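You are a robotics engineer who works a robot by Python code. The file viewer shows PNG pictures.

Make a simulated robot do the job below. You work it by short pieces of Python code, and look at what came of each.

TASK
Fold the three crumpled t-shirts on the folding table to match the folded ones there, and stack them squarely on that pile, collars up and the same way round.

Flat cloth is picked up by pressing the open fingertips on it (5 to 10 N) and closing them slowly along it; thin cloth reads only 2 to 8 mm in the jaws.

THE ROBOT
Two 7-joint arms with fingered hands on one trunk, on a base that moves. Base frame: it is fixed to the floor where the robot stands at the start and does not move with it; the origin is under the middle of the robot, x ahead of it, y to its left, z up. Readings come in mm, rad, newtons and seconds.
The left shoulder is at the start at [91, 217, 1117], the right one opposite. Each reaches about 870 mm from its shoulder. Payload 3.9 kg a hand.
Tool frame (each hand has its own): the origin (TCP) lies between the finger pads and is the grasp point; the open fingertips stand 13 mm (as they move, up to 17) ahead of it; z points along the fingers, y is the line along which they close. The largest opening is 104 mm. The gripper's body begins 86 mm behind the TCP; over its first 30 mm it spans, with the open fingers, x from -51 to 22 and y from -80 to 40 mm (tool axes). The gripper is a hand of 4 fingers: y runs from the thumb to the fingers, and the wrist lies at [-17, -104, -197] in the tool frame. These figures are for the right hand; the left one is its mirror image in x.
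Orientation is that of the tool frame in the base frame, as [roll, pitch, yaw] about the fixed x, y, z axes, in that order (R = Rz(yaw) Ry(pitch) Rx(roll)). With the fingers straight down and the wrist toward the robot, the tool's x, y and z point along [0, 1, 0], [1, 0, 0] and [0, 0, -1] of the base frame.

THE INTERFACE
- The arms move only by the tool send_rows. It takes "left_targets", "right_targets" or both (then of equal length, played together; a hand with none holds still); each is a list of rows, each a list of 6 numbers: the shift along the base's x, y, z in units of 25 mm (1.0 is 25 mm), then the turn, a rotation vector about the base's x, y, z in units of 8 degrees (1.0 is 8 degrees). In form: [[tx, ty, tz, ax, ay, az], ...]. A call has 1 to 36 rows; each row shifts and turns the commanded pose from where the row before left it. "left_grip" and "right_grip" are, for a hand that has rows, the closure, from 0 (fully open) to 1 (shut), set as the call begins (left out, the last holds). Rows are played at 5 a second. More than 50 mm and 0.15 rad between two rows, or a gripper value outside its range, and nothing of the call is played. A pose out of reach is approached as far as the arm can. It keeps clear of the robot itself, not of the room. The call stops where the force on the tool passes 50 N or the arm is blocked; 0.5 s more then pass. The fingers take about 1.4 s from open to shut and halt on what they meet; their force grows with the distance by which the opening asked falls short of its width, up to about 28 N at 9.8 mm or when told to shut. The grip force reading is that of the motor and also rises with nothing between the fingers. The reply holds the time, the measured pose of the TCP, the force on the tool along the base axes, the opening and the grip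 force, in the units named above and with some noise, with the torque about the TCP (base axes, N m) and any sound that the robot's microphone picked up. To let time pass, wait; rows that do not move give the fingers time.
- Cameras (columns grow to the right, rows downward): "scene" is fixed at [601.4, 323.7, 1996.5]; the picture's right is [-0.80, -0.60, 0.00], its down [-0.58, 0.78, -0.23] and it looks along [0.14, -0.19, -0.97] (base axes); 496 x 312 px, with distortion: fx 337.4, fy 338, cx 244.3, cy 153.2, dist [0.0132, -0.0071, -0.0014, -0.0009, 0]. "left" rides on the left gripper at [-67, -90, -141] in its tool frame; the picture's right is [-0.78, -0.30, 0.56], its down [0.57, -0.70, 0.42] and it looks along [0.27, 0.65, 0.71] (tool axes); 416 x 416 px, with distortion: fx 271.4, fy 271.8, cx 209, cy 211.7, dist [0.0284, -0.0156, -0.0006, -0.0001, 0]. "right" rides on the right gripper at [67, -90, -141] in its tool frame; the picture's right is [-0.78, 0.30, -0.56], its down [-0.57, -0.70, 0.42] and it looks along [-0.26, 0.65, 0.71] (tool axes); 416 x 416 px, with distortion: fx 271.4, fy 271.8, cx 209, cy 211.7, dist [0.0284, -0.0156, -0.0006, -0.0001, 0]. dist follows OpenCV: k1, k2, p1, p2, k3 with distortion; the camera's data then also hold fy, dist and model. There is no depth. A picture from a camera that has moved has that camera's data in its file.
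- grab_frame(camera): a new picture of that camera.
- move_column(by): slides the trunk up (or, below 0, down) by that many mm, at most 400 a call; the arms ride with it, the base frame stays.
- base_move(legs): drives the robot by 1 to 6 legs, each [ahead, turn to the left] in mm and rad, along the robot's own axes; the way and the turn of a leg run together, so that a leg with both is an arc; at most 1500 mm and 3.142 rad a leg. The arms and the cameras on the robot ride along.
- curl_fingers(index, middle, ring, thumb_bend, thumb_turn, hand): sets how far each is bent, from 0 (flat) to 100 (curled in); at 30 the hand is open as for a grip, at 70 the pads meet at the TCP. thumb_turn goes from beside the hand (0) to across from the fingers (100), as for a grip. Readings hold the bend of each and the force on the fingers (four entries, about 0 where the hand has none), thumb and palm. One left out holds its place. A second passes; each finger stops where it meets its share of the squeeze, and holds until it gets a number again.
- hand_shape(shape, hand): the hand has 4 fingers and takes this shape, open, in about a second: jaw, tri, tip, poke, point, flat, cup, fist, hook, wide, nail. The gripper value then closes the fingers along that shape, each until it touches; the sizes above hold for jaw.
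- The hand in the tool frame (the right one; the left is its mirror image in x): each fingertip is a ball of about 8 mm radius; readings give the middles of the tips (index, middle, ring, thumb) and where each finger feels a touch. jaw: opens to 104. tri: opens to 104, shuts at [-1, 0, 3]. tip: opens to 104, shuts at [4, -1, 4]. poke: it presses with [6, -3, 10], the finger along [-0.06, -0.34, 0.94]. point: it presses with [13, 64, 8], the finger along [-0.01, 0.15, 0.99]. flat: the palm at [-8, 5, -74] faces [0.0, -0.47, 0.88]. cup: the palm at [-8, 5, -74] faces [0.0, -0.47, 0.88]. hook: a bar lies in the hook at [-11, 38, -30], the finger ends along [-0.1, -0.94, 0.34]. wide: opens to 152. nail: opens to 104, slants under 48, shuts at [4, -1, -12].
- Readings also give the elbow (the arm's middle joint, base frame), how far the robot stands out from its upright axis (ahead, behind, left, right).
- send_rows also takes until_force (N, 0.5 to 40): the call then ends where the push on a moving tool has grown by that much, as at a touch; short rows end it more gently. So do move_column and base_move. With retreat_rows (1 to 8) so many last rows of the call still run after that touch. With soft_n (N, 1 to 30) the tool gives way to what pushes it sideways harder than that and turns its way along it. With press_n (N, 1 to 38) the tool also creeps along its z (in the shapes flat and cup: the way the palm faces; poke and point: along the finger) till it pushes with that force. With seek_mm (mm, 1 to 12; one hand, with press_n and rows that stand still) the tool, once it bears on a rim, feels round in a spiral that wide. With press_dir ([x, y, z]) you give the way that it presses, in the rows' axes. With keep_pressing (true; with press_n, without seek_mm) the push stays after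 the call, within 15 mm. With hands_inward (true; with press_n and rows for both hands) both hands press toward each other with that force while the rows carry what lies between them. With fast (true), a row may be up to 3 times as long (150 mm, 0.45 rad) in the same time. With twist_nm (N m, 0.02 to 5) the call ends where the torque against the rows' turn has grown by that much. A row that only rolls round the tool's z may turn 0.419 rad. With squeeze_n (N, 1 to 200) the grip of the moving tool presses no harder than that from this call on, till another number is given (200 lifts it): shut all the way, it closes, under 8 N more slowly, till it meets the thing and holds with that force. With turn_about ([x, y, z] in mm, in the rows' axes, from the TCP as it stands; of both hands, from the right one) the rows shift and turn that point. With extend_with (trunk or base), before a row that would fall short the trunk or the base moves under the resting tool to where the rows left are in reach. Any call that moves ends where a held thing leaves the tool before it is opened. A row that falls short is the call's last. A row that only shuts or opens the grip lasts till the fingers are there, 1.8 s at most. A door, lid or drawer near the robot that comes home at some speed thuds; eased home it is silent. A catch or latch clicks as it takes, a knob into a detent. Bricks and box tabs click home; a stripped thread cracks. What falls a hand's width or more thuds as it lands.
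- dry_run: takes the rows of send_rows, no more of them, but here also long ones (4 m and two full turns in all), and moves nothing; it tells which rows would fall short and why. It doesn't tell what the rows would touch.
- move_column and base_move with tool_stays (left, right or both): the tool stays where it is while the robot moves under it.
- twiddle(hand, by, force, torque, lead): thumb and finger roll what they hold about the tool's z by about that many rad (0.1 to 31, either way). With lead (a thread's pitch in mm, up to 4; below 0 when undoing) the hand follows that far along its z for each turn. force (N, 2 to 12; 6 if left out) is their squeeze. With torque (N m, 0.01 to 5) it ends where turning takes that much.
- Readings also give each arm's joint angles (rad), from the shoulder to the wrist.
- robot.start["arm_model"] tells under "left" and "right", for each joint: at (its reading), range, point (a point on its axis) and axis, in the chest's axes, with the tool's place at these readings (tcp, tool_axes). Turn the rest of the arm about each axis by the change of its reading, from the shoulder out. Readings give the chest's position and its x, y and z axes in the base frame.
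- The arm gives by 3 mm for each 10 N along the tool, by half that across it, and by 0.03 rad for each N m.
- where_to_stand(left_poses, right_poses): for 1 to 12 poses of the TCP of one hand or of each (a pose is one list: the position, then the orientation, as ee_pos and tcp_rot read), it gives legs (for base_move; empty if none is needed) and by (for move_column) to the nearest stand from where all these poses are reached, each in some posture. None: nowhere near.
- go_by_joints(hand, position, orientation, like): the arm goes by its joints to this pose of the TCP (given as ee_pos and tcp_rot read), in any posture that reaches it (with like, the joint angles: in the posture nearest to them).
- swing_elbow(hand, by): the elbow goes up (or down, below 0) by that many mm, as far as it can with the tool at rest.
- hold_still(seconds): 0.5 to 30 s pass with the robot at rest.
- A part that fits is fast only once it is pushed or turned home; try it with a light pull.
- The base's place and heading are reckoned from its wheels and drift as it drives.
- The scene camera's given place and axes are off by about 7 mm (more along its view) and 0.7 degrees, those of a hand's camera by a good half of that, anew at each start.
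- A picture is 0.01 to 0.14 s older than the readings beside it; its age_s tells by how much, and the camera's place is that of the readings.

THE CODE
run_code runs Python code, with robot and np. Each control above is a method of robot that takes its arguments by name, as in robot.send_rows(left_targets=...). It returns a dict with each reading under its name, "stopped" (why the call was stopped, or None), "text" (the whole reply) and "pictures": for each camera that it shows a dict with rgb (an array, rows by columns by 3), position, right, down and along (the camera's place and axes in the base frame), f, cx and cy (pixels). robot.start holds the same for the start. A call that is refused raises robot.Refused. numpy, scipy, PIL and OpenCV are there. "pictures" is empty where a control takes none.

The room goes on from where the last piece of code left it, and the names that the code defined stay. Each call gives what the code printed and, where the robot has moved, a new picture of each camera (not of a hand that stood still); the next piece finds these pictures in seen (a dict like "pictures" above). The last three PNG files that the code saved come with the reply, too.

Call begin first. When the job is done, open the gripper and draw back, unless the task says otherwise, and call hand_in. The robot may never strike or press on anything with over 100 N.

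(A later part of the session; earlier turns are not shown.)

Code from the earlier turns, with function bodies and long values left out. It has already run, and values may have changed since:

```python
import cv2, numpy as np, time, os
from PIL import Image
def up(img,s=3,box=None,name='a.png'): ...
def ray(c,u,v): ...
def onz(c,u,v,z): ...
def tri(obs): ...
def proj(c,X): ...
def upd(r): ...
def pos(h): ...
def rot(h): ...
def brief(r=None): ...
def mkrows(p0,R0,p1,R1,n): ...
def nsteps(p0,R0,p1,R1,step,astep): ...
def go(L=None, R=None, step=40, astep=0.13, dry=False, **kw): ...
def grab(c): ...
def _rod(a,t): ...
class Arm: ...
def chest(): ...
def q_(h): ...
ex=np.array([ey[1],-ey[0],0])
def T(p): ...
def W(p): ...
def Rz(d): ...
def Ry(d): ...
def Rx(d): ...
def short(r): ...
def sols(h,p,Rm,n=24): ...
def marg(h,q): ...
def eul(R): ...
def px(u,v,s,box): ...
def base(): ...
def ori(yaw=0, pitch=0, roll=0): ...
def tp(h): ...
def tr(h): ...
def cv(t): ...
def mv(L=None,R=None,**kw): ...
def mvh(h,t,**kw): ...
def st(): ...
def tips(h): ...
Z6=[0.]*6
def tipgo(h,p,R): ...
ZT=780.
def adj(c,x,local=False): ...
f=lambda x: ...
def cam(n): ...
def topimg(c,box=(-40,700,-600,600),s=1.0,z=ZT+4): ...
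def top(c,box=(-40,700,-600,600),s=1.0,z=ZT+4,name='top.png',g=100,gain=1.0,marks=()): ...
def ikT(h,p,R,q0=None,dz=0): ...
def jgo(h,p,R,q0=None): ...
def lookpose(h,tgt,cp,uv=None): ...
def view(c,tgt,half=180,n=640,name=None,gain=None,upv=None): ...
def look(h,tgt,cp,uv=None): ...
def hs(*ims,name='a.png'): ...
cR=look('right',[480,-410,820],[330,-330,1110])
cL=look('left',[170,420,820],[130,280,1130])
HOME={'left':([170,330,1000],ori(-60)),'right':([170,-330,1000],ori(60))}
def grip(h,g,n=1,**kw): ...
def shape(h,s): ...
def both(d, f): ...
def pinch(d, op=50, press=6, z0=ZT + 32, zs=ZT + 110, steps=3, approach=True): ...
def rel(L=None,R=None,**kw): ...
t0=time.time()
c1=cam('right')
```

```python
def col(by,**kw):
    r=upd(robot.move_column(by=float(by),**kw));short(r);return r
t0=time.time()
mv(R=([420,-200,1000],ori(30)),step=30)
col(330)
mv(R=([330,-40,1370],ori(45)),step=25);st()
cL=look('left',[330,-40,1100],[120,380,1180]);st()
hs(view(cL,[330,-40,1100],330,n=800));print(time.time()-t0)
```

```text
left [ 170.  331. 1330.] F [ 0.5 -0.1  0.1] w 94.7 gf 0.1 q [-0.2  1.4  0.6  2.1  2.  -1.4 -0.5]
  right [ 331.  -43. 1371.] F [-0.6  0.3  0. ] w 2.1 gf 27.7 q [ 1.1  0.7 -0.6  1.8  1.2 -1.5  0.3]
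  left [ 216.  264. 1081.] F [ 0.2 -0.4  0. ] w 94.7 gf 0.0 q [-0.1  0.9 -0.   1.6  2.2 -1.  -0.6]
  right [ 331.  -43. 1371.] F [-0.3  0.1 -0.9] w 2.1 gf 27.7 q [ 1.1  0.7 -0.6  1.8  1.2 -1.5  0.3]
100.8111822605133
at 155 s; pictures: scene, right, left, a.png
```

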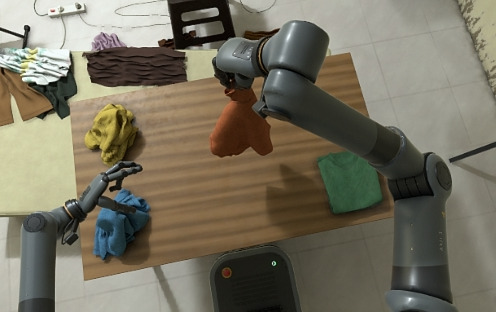

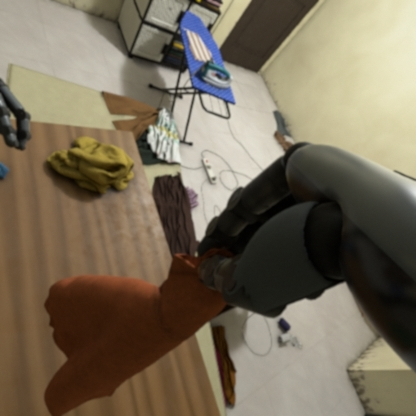

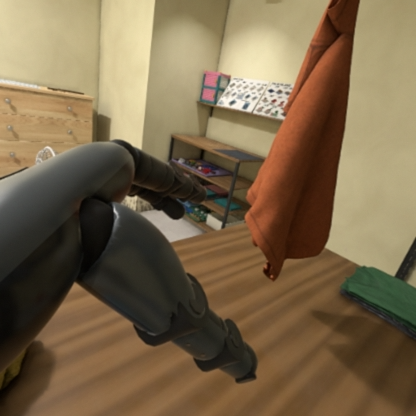

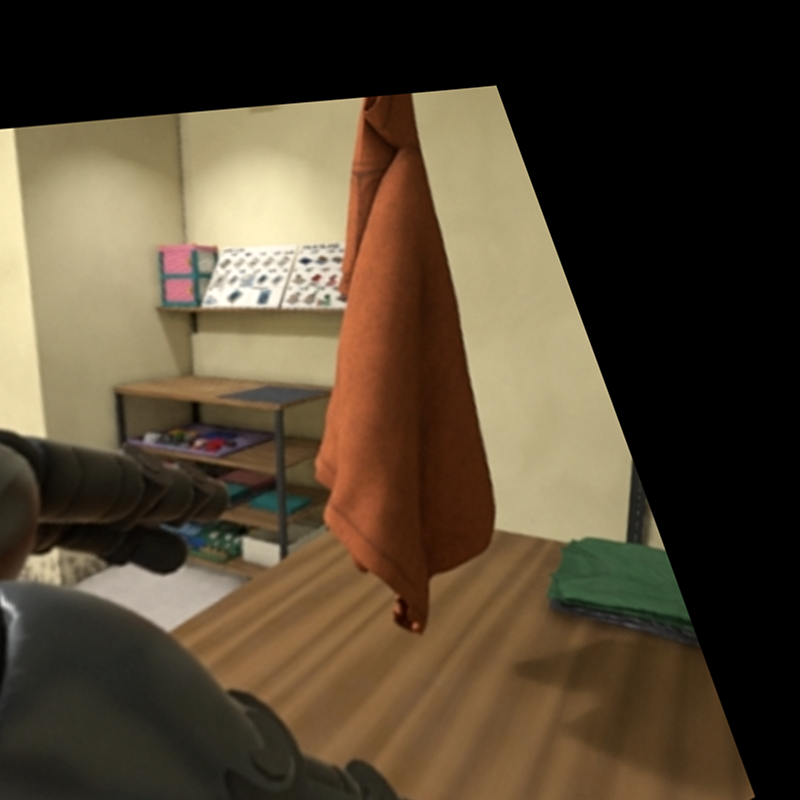

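```python
t0=time.time()
V1=view(cL,[330,-40,1120],280,n=700)
c2=look('left',[330,-40,1130],[480,380,1250],uv=(300,190));V2=view(c2,[330,-40,1120],280,n=700);st()
c3=look('left',[330,-40,1130],[-20,130,1200],uv=(300,190));V3=view(c3,[330,-40,1120],280,n=700);st()
hs(V2['rgb'][:,130:570],V1['rgb'][:,130:570],V3['rgb'][:,130:570]);print(time.time()-t0)
```

```text
ik err left 86 [ 1.1   0.6  -0.07  0.24  1.59 -1.93  0.87]
Traceback (most recent call last):
  File "code25", line 4, in <module>
    c2=look('left',[330,-40,1130],[480,380,1250],uv=(300,190));V2=view(c2,[330,-40,1120],280,n=700);st()
  File "code21", line 14, in look
    b=lookpose(h,tgt,cp,uv);jgo(h,b[1],b[2],b[3]);return cam(h)
                            ~~~^^^^^^^^^^^^^^^^^^
  File "code20", line 15, in jgo
    r=upd(robot.go_by_joints(hand=h,position=list(map(float,W(p))),orientation=eul(RT*R),like=list(map(float,q))));short(r);return r
          ~~~~~~~~~~~~~~~~~~^^^^^^^^^^^^^^^^^^^^^^^^^^^^^^^^^^^^^^^^^^^^^^^^^^^^^^^^^^^^^^^^^^^^^^^^^^^^^^^^^^^^^
Refused: it found no way there; nothing moved
at 157 s; pictures: scene
```

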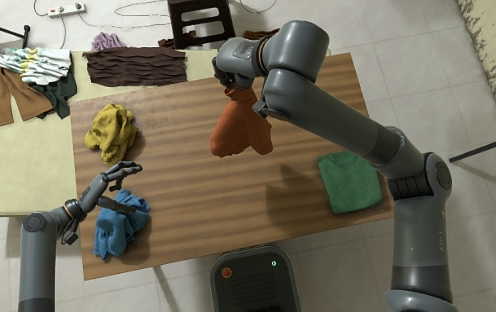

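```python
t0=time.time()
c2=look('left',[330,-40,1130],[100,370,1230],uv=(300,215))
VV=[]
for y in(-30,45,125):
    mv(R=([330,-40,1370],ori(y)));upd(robot.hold_still(seconds=1))
    VV.append(view(cam('left'),[330,-40,1120],280,n=800))
st();hs(*[v['rgb'][:,180:620] for v in VV]);print(time.time()-t0)
```

```text
left [ 210.  257. 1144.] F [ 0.6  0.7 -0.3] w 94.7 gf 0.1 q [-0.2  0.8  0.2  1.8  2.2 -1.  -0.4]
  right [ 329.  -39. 1370.] F [ 0.3  0.1 -0.6] w 1.9 gf 28.1 q [ 1.5  0.5 -0.7  1.   1.9 -1.9 -1.2]
144.35516834259033
at 173 s; pictures: scene, right, left, a.png
```

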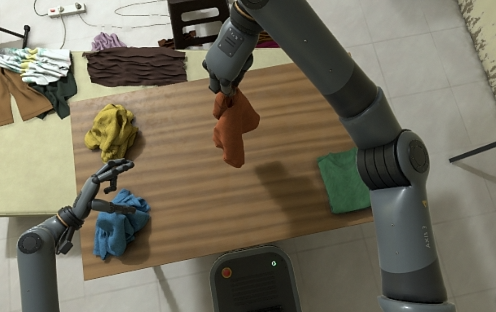

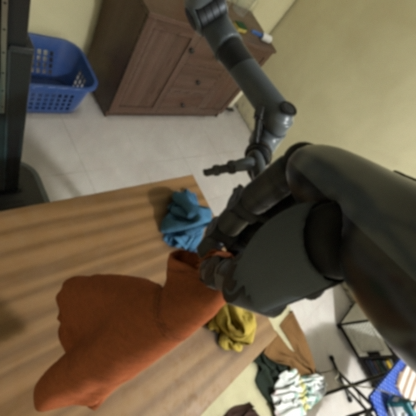

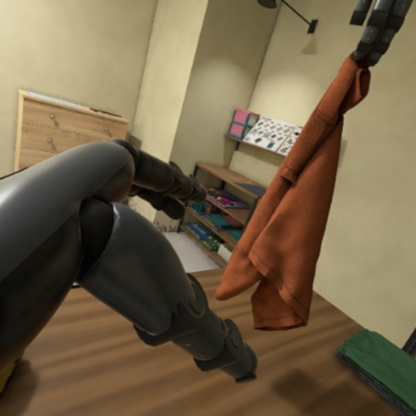

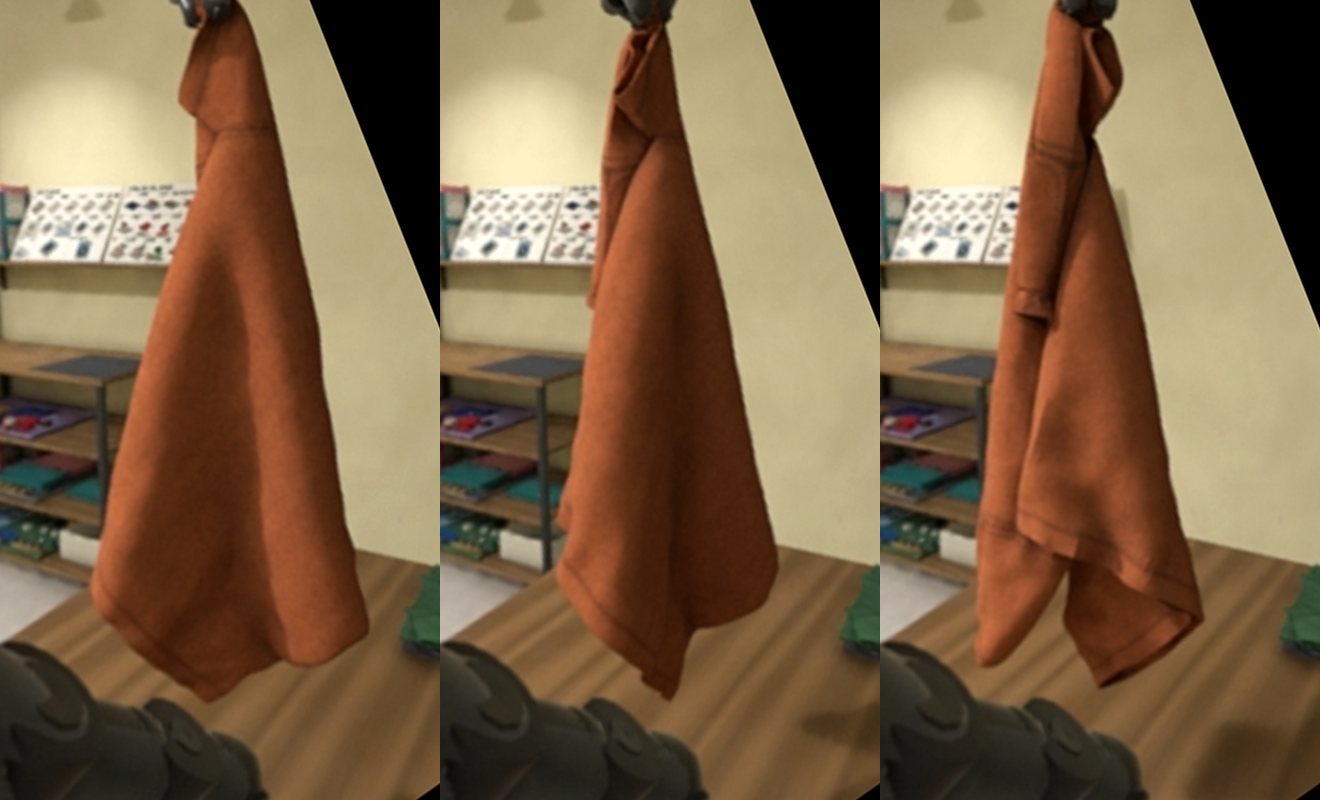

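```python
t0=time.time()
c3=cam('left')
for cp in([330,330,1250],[380,300,1230],[400,250,1230]):
    b=lookpose('left',[200,-40,1110],cp,uv=(300,215));print(cp,round(b[0],2),b[1].round(),b[3].round(2),round(b[4]))
mv(R=([200,-60,1370],ori(135)),step=20);st()
c4=look('left',[200,-60,1110],[330,300,1240],uv=(300,215));st()
V4=view(c4,[200,-60,1110],280,n=900)
hs(V4['rgb'][:,200:700]);print(time.time()-t0)
```

```text
[330, 330, 1250] 0.86 [ 240.  211. 1150.] [ 0.5   0.9  -0.41  1.27  2.15 -1.64  0.78] 0
[380, 300, 1230] 1.48 [ 252.  192. 1163.] [ 0.63  0.82 -0.45  1.16  2.11 -1.83  1.26] 0
[400, 250, 1230] 1.72 [ 268.  160. 1146.] [ 0.79  0.62 -0.47  0.89  1.95 -1.91  0.92] 0
  left [ 211.  256. 1145.] F [ 0.3 -0.4  0.4] w 94.7 gf 0.1 q [-0.2  0.8  0.2  1.9  2.2 -1.  -0.4]
  right [ 201.  -61. 1369.] F [ 0.4  0.1 -0.7] w 1.9 gf 28.0 q [ 1.3  0.8 -0.7  1.7  2.2 -1.8 -1. ]
  left [ 253.  179. 1132.] F [ 0.3  1.  -0.9] w 94.7 gf 0.1 q [ 0.6  0.8 -0.4  1.2  2.1 -1.6  0.5]
  right [ 201.  -61. 1370.] F [-0.  -0.3 -1.7] w 1.9 gf 27.9 q [ 1.3  0.8 -0.7  1.7  2.2 -1.8 -1. ]
46.57380437850952
at 181 s; pictures: scene, right, left, a.png
```

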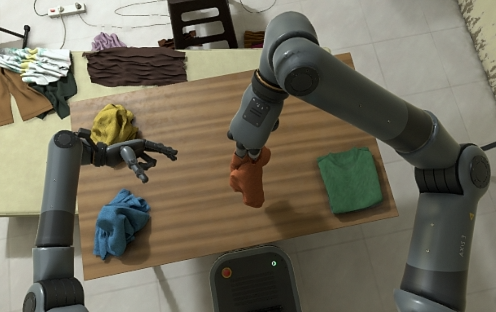

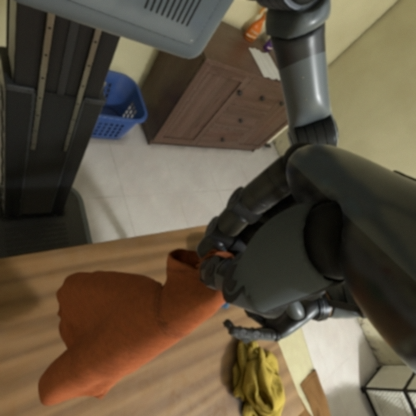

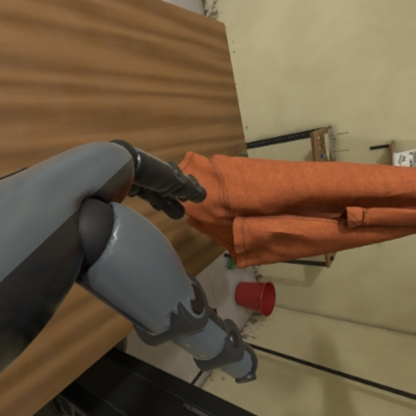

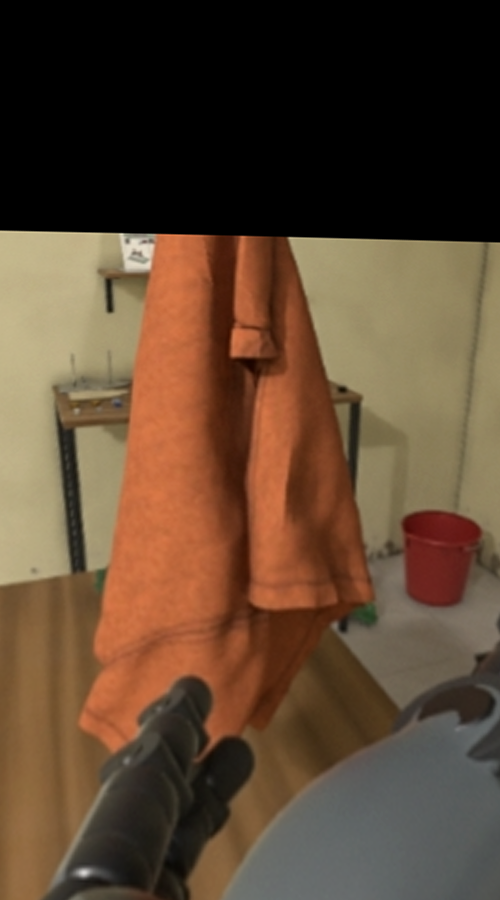

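```python
t0=time.time()
def path(L=None,R=None,step=30,astep=0.12,**kw):
    # L,R: lists of (pos,Rot or None) waypoints in the table frame, equal length
    d={h:w for h,w in(('left',L),('right',R)) if w is not None}
    cur={h:(pos(h),rot(h)) for h in d};rows={h:[] for h in d}
    for i in range(len(list(d.values())[0])):
        tg={}
        for h in d:
            p,Rr=cv(d[h][i]);tg[h]=(cur[h][0],cur[h][1],cur[h][0] if p is None else p,cur[h][1] if Rr is None else Rr)
        n=max(nsteps(*v,step,astep) for v in tg.values())
        for h,v in tg.items(): rows[h]+=mkrows(*v,n);cur[h]=v[2:]
    n=len(list(rows.values())[0])
    if kw.pop('dry',False):
        r=robot.dry_run(**{h+'_targets':v[:36] for h,v in rows.items()});print(n,r['text'][:600]);return r
    for i in range(0,n,36):
        r=upd(robot.send_rows(**{h+'_targets':v[i:i+36] for h,v in rows.items()},**kw));short(r)
        if r['stopped'] or 'out of reach' in r['text']: break
    return r
jgo('left',[200,420,1200],ori(-60))
mv(R=([280,110,1340],ori(120)),step=25)
col(-70)
path(R=[([280,60,1180],None),([280,-60,1080],None)],step=25)
col(-130,tool_stays='both')
path(R=[([280,-250,920],ori(90))],step=25);st()
top(cam('scene'));print(time.time()-t0)
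```

```text
left [ 200.  420. 1129.] F [ 0.4  0.2 -0.2] w 94.7 gf 0.0 q [ 0.2  1.2  0.5  1.9  1.8 -1.8 -0.6]
  right [ 279. -250.  916.] F [0.  0.1 0.4] w 1.9 gf 28.2 q [ 0.8  1.2 -0.8  1.6  1.9 -1.2 -1.1]
109.85822081565857
at 198 s; pictures: scene, right, left, top.png
```

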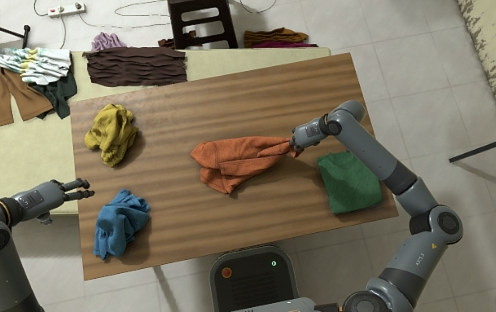

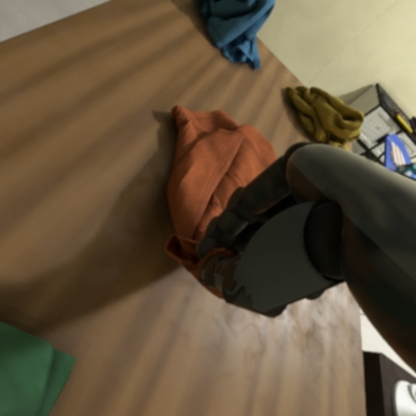

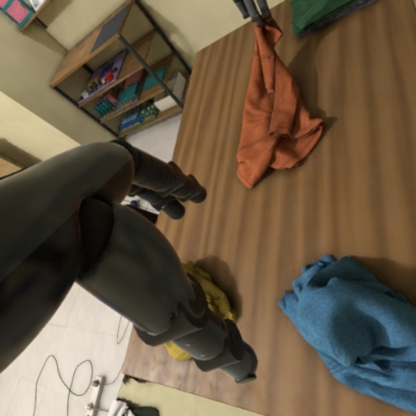

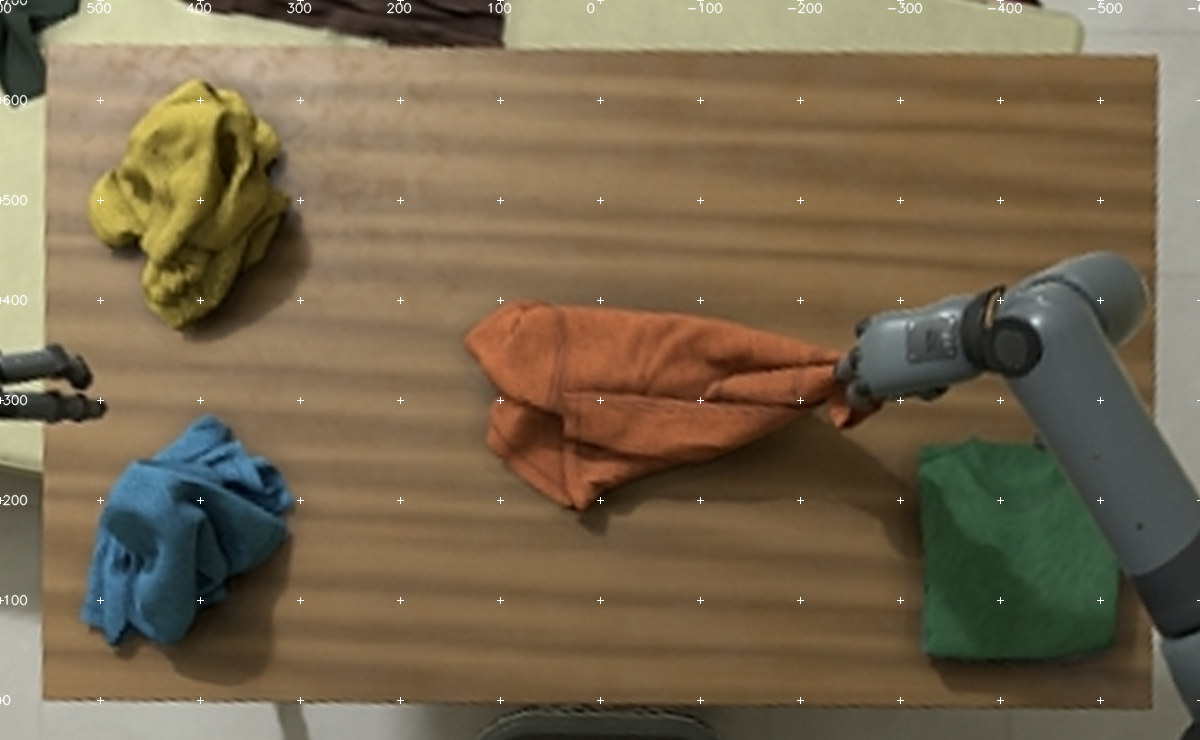

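```python
t0=time.time()
c1=look('left',[310,60,790],[230,180,1090]);st()
top(c1,box=(150,470,-150,200),s=2.5,g=50,z=ZT+10,gain=1.2);print(time.time()-t0)
```

```text
left [295. 194. 921.] F [ 0.1  0.3 -0.5] w 94.7 gf 0.0 q [ 0.6  0.9 -0.6  1.9  1.1 -1.3  0.2]
  right [ 279. -249.  917.] F [0.3 0.8 0.6] w 1.9 gf 28.6 q [ 0.8  1.2 -0.8  1.6  1.9 -1.2 -1.1]
32.574618101119995
at 202 s; pictures: scene, left, top.png
```

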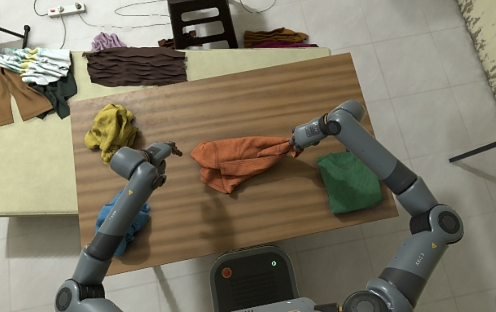

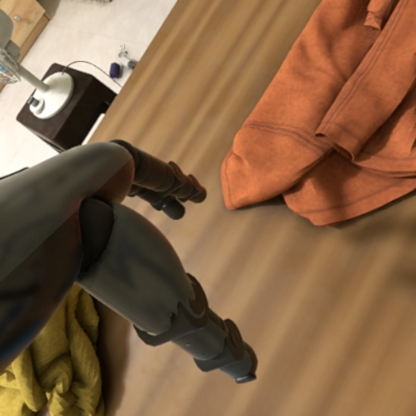

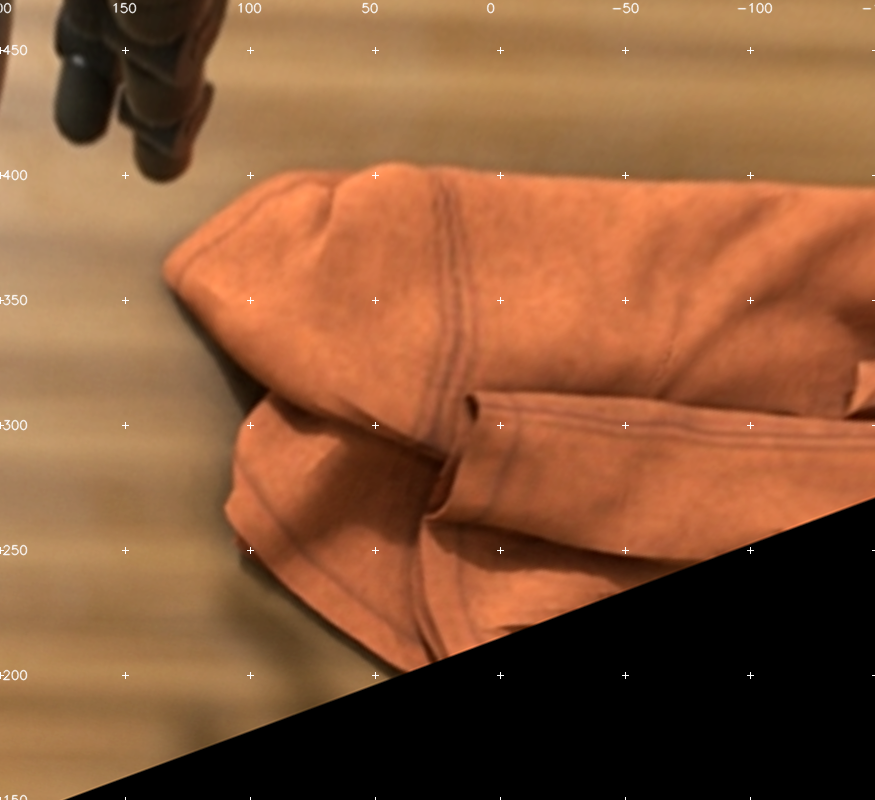

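```python
t0=time.time()
pinch({'left':(358,113,ori(-10))},op=44,zs=ZT+90,steps=2)
rel(L=[0,0,80],step=20);st();print(time.time()-t0)
hs(view(cam('left'),tp('left'),120))
```

```text
pressed {'left': [361.0, 110.0, 792.0]}
shut {'left': ([363.0, 109.0, 793.0], 3.3, 28.2)}
  left [361. 110. 868.] F [0.1 0.1 0.3] w 2.0 gf 28.0 q [ 0.6  0.6 -0.8  1.7  0.4 -1.2  0.8]
  right [ 279. -249.  918.] F [0.5 0.8 0.9] w 1.9 gf 28.0 q [ 0.8  1.2 -0.8  1.6  1.9 -1.2 -1.1]
113.5016884803772
at 214 s; pictures: scene, left, a.png
```

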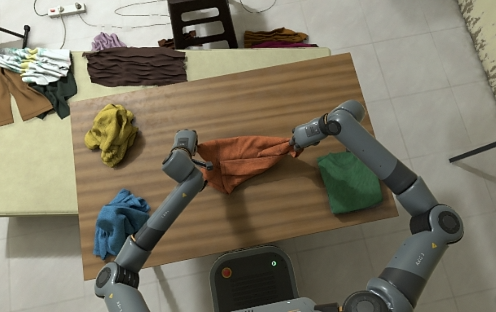

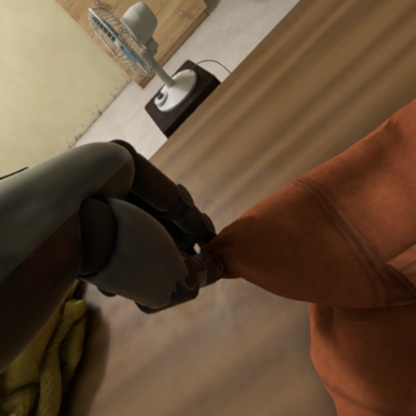

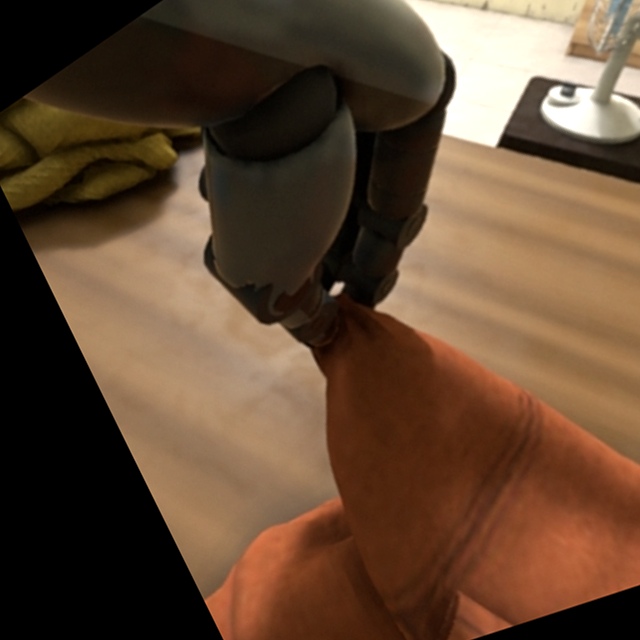

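```python
t0=time.time()
mv(L=([330,190,980],ori(-20)),R=([330,-190,980],ori(20)),step=25)
col(300)
for y in(205,215):
    mv(L=([330,y,1280],None),R=([330,-y,1280],None),step=8);upd(robot.hold_still(seconds=.5));st()
cl,cr,cs=cam('left'),cam('right'),cam('scene')
hs(view(cl,[330,0,1150],260),view(cr,[330,0,1150],260));hs(view(cs,[330,0,1100],330,upv=ex),name='b.png');print(time.time()-t0)
```

```text
! right hand out of reach, approached as far as the arm can: row 1
  left [ 329.  206. 1283.] F [ 0.5 -0.7 -0.1] w 2.0 gf 28.3 q [ 0.5  1.  -0.4  2.   0.9 -1.3  0.5]
  right [ 331. -204. 1280.] F [0.  0.7 0.1] w 1.7 gf 28.0 q [ 0.8  1.3 -0.9  2.   1.1 -1.   0.7]
  left [ 331.  213. 1281.] F [ 0.2 -0.9 -1.2] w 2.0 gf 28.0 q [ 0.5  1.  -0.4  2.   0.9 -1.3  0.5]
  right [ 329. -215. 1280.] F [-0.3  1.1  0.1] w 1.7 gf 28.5 q [ 0.8  1.3 -0.9  2.   1.1 -1.   0.6]
94.9958803653717
at 224 s; pictures: scene, right, left, a.png, b.png
```

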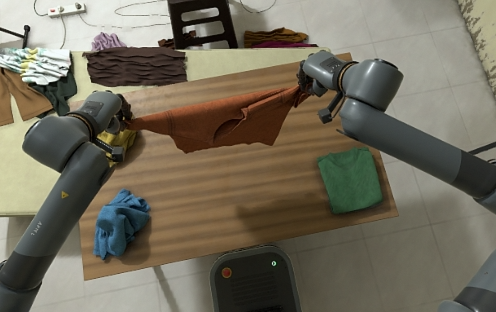

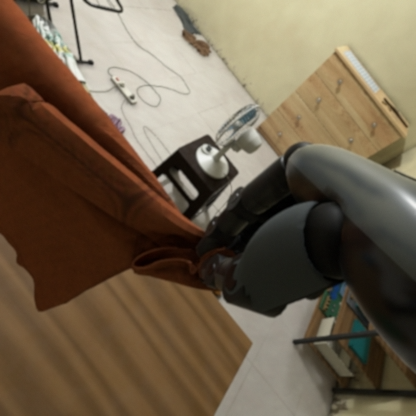

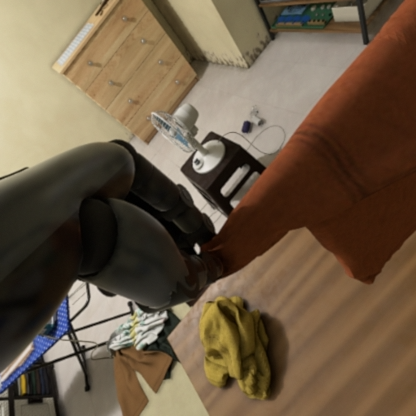

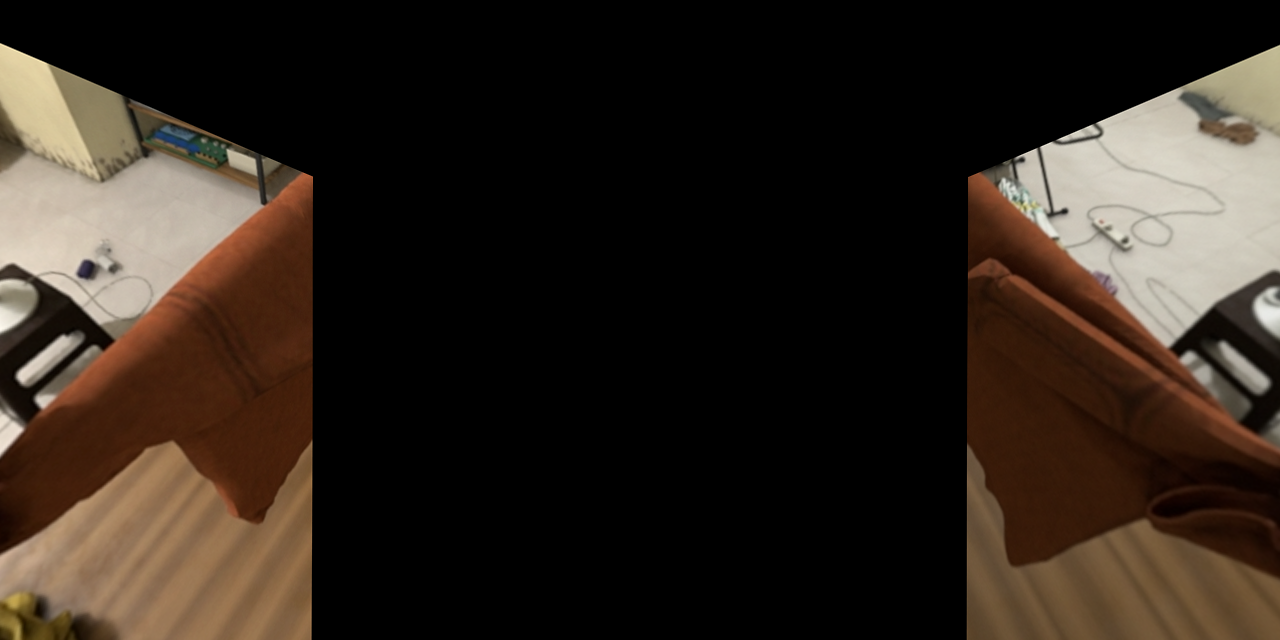

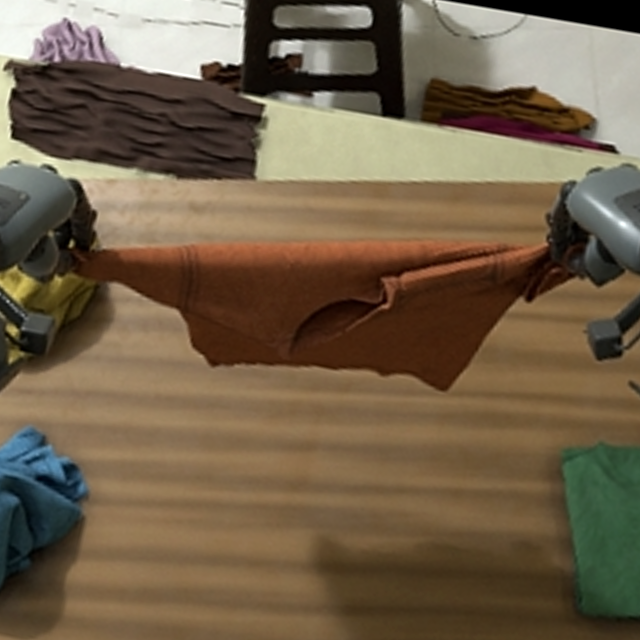

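```python
def line(c,ang,half,z):
    d=Rz(ang).apply([0,half,0]);c=np.array([c[0],c[1],z],float);return c+d,c-d
Lw=[];Rw=[]
for f in(.33,.66,1):
    l,r_=line([330-60*f,130*f],-85*f,210,1260);Lw.append((l,ori(-20-40*f,15*f)));Rw.append((r_,ori(20+20*f)))
for (l,Rl),(r_,Rr) in zip(Lw,Rw):
    print(ikT('left',l,Rl),ikT('right',r_,Rr))
l,r_=line([260,-140],-85,205,830)
for dz in(-250,-330,-400): print(dz,ikT('left',l,ori(-60,25),dz=dz),ikT('right',r_,ori(40),dz=dz))
print(chest()[0]);r=path(L=Lw,R=Rw,dry=True)
```

```text
(array([ 0.67335568,  0.94928677, -0.49221039,  1.67255316,  1.13824872,
       -1.08269637,  0.02131551]), np.float64(0.05847934031308895)) (array([ 0.41667479,  1.08802504, -0.56680285,  2.42344533,  0.79631571,
       -1.29031302,  0.68014941]), np.float64(0.27847724173064775))
(array([ 0.85623827,  0.7810017 , -0.49270214,  1.31133806,  1.34647279,
       -1.07061774, -0.42934743]), np.float64(0.058162808752357825)) (array([ 0.30925723,  0.55724384, -0.78052717,  2.43327   ,  0.34434029,
       -1.70704888,  0.61628812]), np.float64(97.35372681516242))
(array([ 0.97830105,  0.63913485, -0.47464504,  1.07222873,  1.51738919,
       -1.12443004, -0.77454077]), np.float64(0.045060240908707534)) (array([ 0.82339105,  0.39691054, -1.24310465,  2.39833036,  0.3902334 ,
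       -1.68942631,  1.07523415]), np.float64(0.10660129620815328))
-250 (array([ 1.06995512, -0.03596499, -0.51555982,  0.41491   ,  1.57947198,
       -0.59293874, -1.20835913]), np.float64(26.386897890765407)) (array([-0.24120023,  1.22066878, -0.78151969,  2.43327   ,  0.20900088,
       -0.73065679,  0.5344491 ]), np.float64(28.74131696990935))
-330 (array([ 1.01677498,  0.1243647 , -0.64217703,  0.80681812,  1.3538394 ,
       -0.63395199, -0.75185291]), np.float64(0.15202340371014147)) (array([-0.48954621,  1.49197217, -0.35896153,  2.43327   ,  0.41790918,
       -0.75045035,  0.59895997]), np.float64(261.69336043748535))
-400 (array([ 1.03604431,  0.22068992, -0.67428331,  1.0164103 ,  1.25116897,
       -0.70393861, -0.50564412]), np.float64(0.04977183205951686)) (array([-0.96768167,  0.43804546, -0.23252023,  2.43327   ,  0.39456279,
       -1.65587979, -0.21776538]), np.float64(624.783087757829))
[ 374.8  536.9 1485.5]
16 every row is in reach
left fingertips at the last pose, as now bent (base frame): [[1020.0, 138.0, 1257.0], [1039.0, 138.0, 1258.0], [1064.0, 161.0, 1319.0], [1030.0, 151.0, 1256.0]]
right fingertips at the last pose, as now bent (base frame): [[704.0, 407.0, 1256.0], [699.0, 388.0, 1258.0], [689.0, 370.0, 1324.0], [691.0, 399.0, 1259.0]]
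at 224 s; pictures: scene
```

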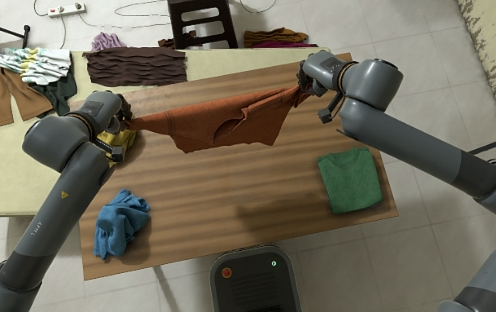

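```python
t0=time.time()
Lw=[];Rw=[]
for f in(.33,.66,1):
    l,r_=line([330-40*f,150*f],-70*f,210-12*f,1230);Lw.append((l,ori(-20-40*f,10*f)));Rw.append((r_,ori(20+10*f)))
path(L=Lw,R=Rw,step=25);st()
col(-70)
l,r_=line([295,0],-70,198,1000);path(L=[(l,None)],R=[(r_,None)],step=25);st()
col(-150,tool_stays='both')
l,r_=line([295,-170],-70,195,850);path(L=[(l,ori(-60,25))],R=[(r_,None)],step=25);st()
top(cam('scene'));print(time.time()-t0)
```

```text
left [ 476.  219. 1229.] F [-0.5 -0.2 -1. ] w 1.6 gf 28.2 q [ 1.   0.7 -0.5  0.9  1.5 -1.2 -0.9]
  right [ 103.   83. 1230.] F [-0.7 -0.2  0. ] w 1.7 gf 28.1 q [ 0.9  0.6 -1.3  2.4  0.4 -1.6  1.3]
  ! left hand out of reach, approached as far as the arm can: row 8 (row 8: the arm is stretched; short by 5.0 mm and 0.0 rad)
  left [ 478.   85. 1021.] F [ 0.2  0.6 -0.6] w 1.6 gf 28.3 q [ 1.1  0.2 -0.6  0.3  1.5 -0.9 -1.2]
  right [ 108.  -53. 1018.] F [0.7 0.2 0.3] w 1.7 gf 28.2 q [ 0.6  1.  -1.5  2.3  0.  -1.   1.2]
  ! left hand out of reach, approached as far as the arm can: row 1
  ! left hand out of reach, approached as far as the arm can: row 2 (row 2: the arm is stretched; short by 4.0 mm and 0.0 rad)
  left [476.  55. 993.] F [ 0.2  0.1 -0.7] w 1.6 gf 27.6 q [ 1.1  0.2 -0.6  0.3  1.6 -0.9 -1.2]
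  right [109. -84. 990.] F [ 0.9 -0.1  0. ] w 1.7 gf 28.0 q [ 0.5  1.1 -1.5  2.3  0.  -0.9  1.2]
102.6826434135437
at 236 s; pictures: scene, right, left, top.png
```

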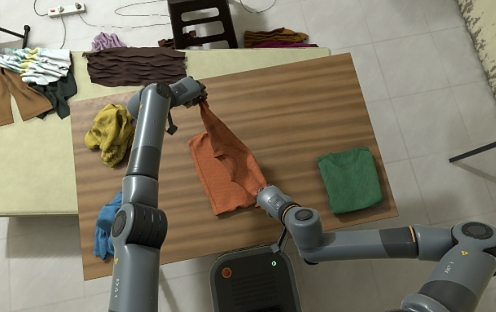

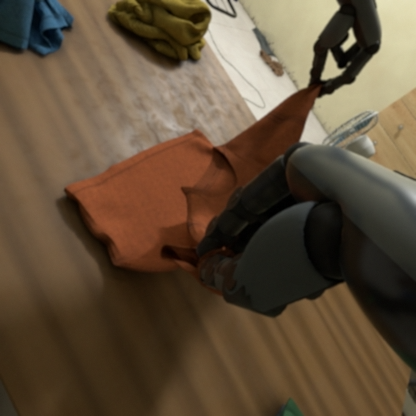

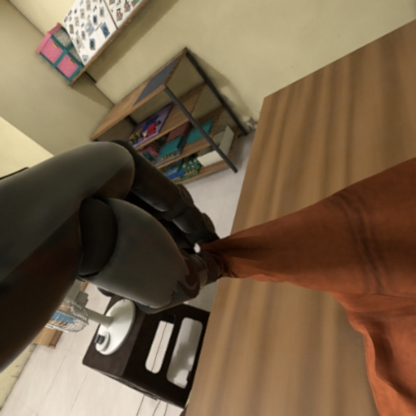

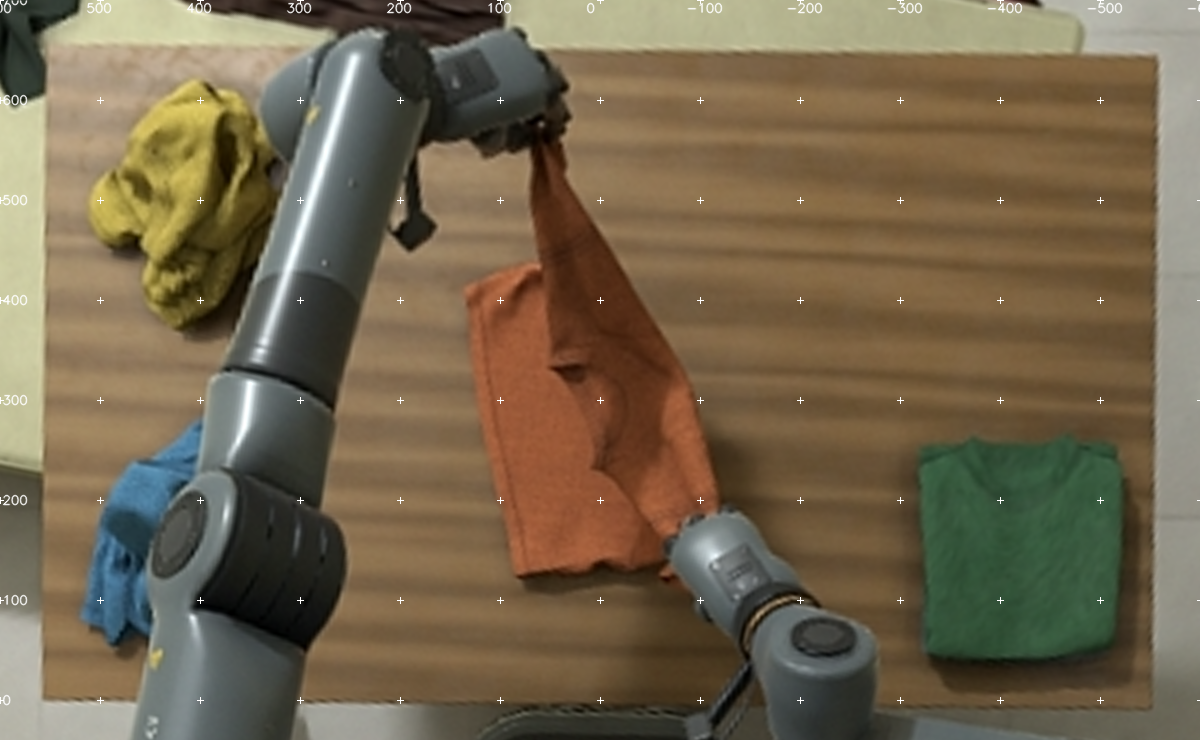

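```python
t0=time.time()
print(chest()[0])
mv(L=([455,25,1000],ori(-50,25)),R=([120,-115,1000],None),step=20)
col(-80)
mv(L=([455,-40,935],ori(-45,30)),R=([120,-180,935],None),step=20)
col(-90);st()
col(-80,tool_stays='both')
mv(L=([465,-85,815],ori(-45,20)),R=([115,-215,810],None),step=20);st()
grip('both',0.5);rel(L=[0,0,110],R=[0,0,110]);
print(chest()[0])
mv(L=([250,300,1000],ori(-60)),R=([250,-350,1000],ori(60)));st()
top(cam('scene'));print(time.time()-t0)
```

```text
[ 374.8  537.7 1396.8]
  left [455. -39. 844.] F [0.4 0.6 0. ] w 1.5 gf 27.8 q [ 0.7  0.3 -0.6  1.1  1.  -0.4 -0.4]
  right [ 119. -179.  846.] F [ 0.3 -0.2  1.1] w 1.7 gf 28.4 q [ 0.5  1.5 -1.4  2.4  0.1 -0.6  1.2]
  ! right hand out of reach, approached as far as the arm can: row 1
  left [466. -85. 813.] F [-0.5  0.5  0.1] w 1.5 gf 27.9 q [ 0.9  0.1 -0.7  0.9  0.8 -0.5 -0.2]
  right [ 114. -215.  808.] F [ 0.2 -0.1 -0.5] w 1.7 gf 28.2 q [ 0.5  1.6 -1.4  2.4  0.1 -0.5  1.2]
  ! right hand out of reach, approached as far as the arm can: row 2 (row 2: joint 4 at its end (1 is at the shoulder); short by 20.0 mm and 0.0 rad)
[ 374.1  535.2 1192. ]
  left [ 248.  300. 1001.] F [-0.4 -0.1 -0.2] w 51.4 gf 0.1 q [ 0.2  1.2  0.   2.   1.6 -1.4 -0.5]
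  right [ 251. -351.  999.] F [ 0.5 -0.5 -0.6] w 51.2 gf 0.1 q [ 1.7  1.7 -1.8  1.9  2.3 -0.9 -0.9]
191.03790402412415
at 251 s; pictures: scene, right, left, top.png
```

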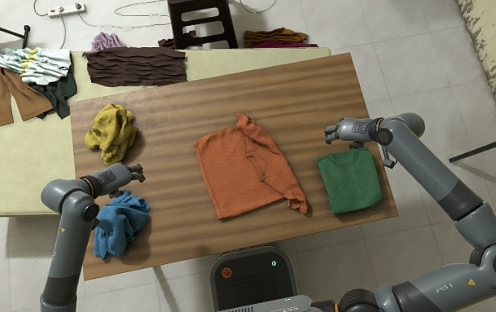

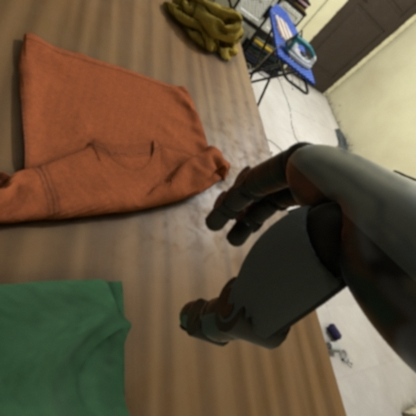

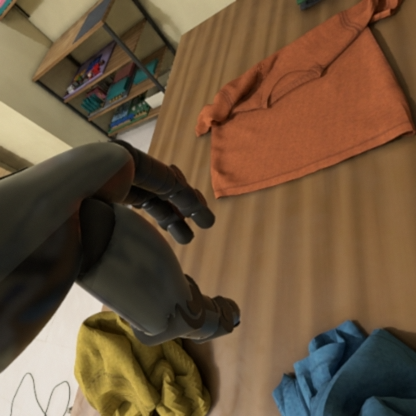

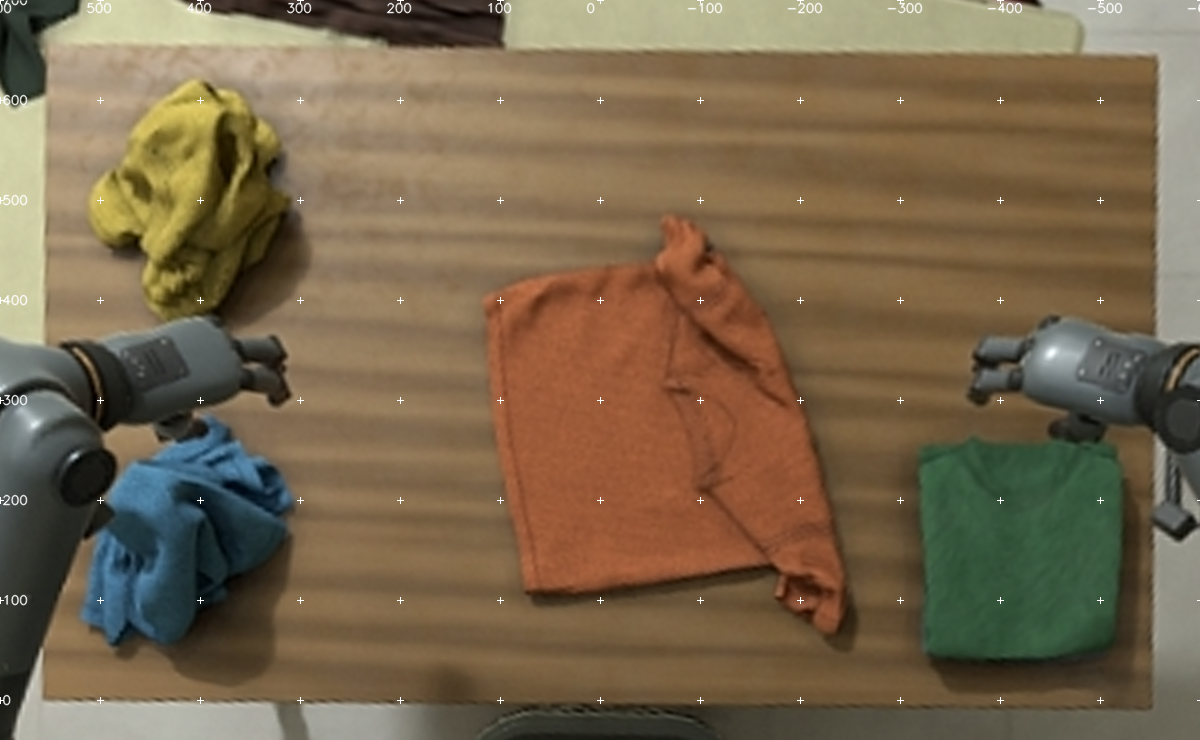

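```python
t0=time.time()
def trunk(z,**kw):
    by=z-chest()[0][2]
    if abs(by)>8: return col(np.clip(by,-400,400),**kw)
PA={'left':(388,98,ori(-60)),'right':(122,60,ori(45))}
for h,v in PA.items():
    print(ikT(h,[v[0],v[1],792],v[2]))
jgo('right',[150,-20,920],ori(45));mv(L=([388,120,920],ori(-60)))
pinch(PA,op=44,zs=ZT+80,steps=2)
rel(L=[0,0,70],R=[0,0,70],step=15);st();print(time.time()-t0)
```

```text
(array([ 0.71482719,  0.56323265, -0.6995144 ,  1.30985447,  1.17485344,
       -1.00070668, -0.51978255]), np.float64(0.11659884521368519))
(array([ 0.37823863,  0.52685889, -1.19322577,  2.08784249,  0.16862321,
       -1.14776573,  0.63574583]), np.float64(0.09081887681483333))
pressed {'left': [390.0, 94.0, 793.0], 'right': [123.0, 60.0, 792.0]}
shut {'left': ([390.0, 93.0, 793.0], 3.6, 28.2), 'right': ([124.0, 61.0, 793.0], 4.3, 27.5)}
  left [390.  96. 859.] F [-0.4 -0.3  0.7] w 3.3 gf 27.9 q [ 0.8  0.6 -0.6  1.4  1.2 -1.1 -0.4]
  right [123.  61. 857.] F [-0.1  0.4 -0.7] w 3.0 gf 28.3 q [ 0.5  0.6 -1.2  2.2  0.3 -1.3  0.7]
101.52611756324768
at 265 s; pictures: scene, right, left
```

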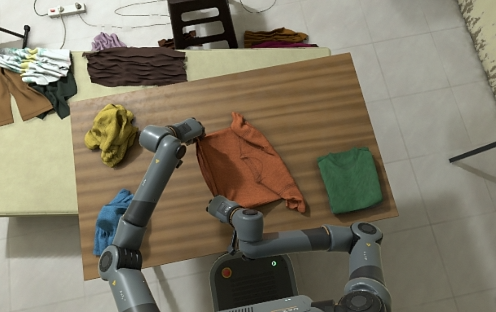

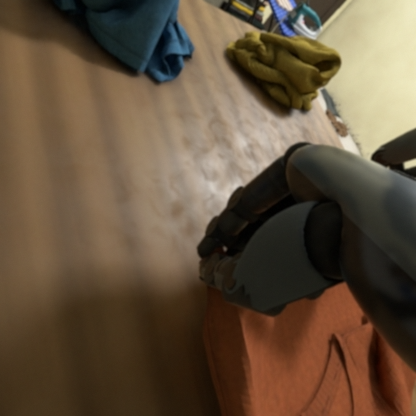

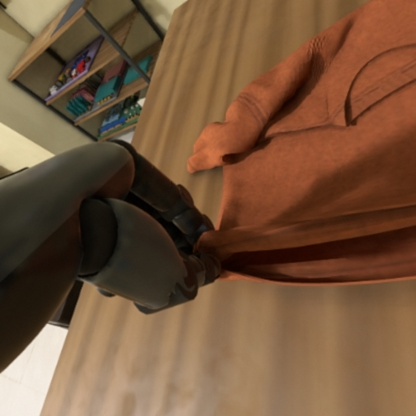

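```python
t0=time.time()
mv(L=([406,-20,980],ori(-60,10)),R=([134,-30,980],ori(60)),step=25)
trunk(1440)
mv(L=([407,-170,1250],ori(-60,25)),R=([133,-170,1250],ori(70)),step=25)
upd(robot.hold_still(seconds=1));st()
cs=cam('scene');hs(view(cs,[270,-170,1050],300,upv=ex));print(time.time()-t0)
```

```text
left [ 406. -169. 1254.] F [-0.2  0.4  0. ] w 3.3 gf 27.4 q [ 1.   0.2 -0.7  1.4  1.  -0.8 -0.1]
  right [ 132. -170. 1252.] F [ 0.3 -0.  -0.8] w 2.2 gf 27.8 q [ 0.2  0.6  0.   2.5  1.3 -1.8 -0.3]
126.75040817260742
at 275 s; pictures: scene, right, left, a.png
```

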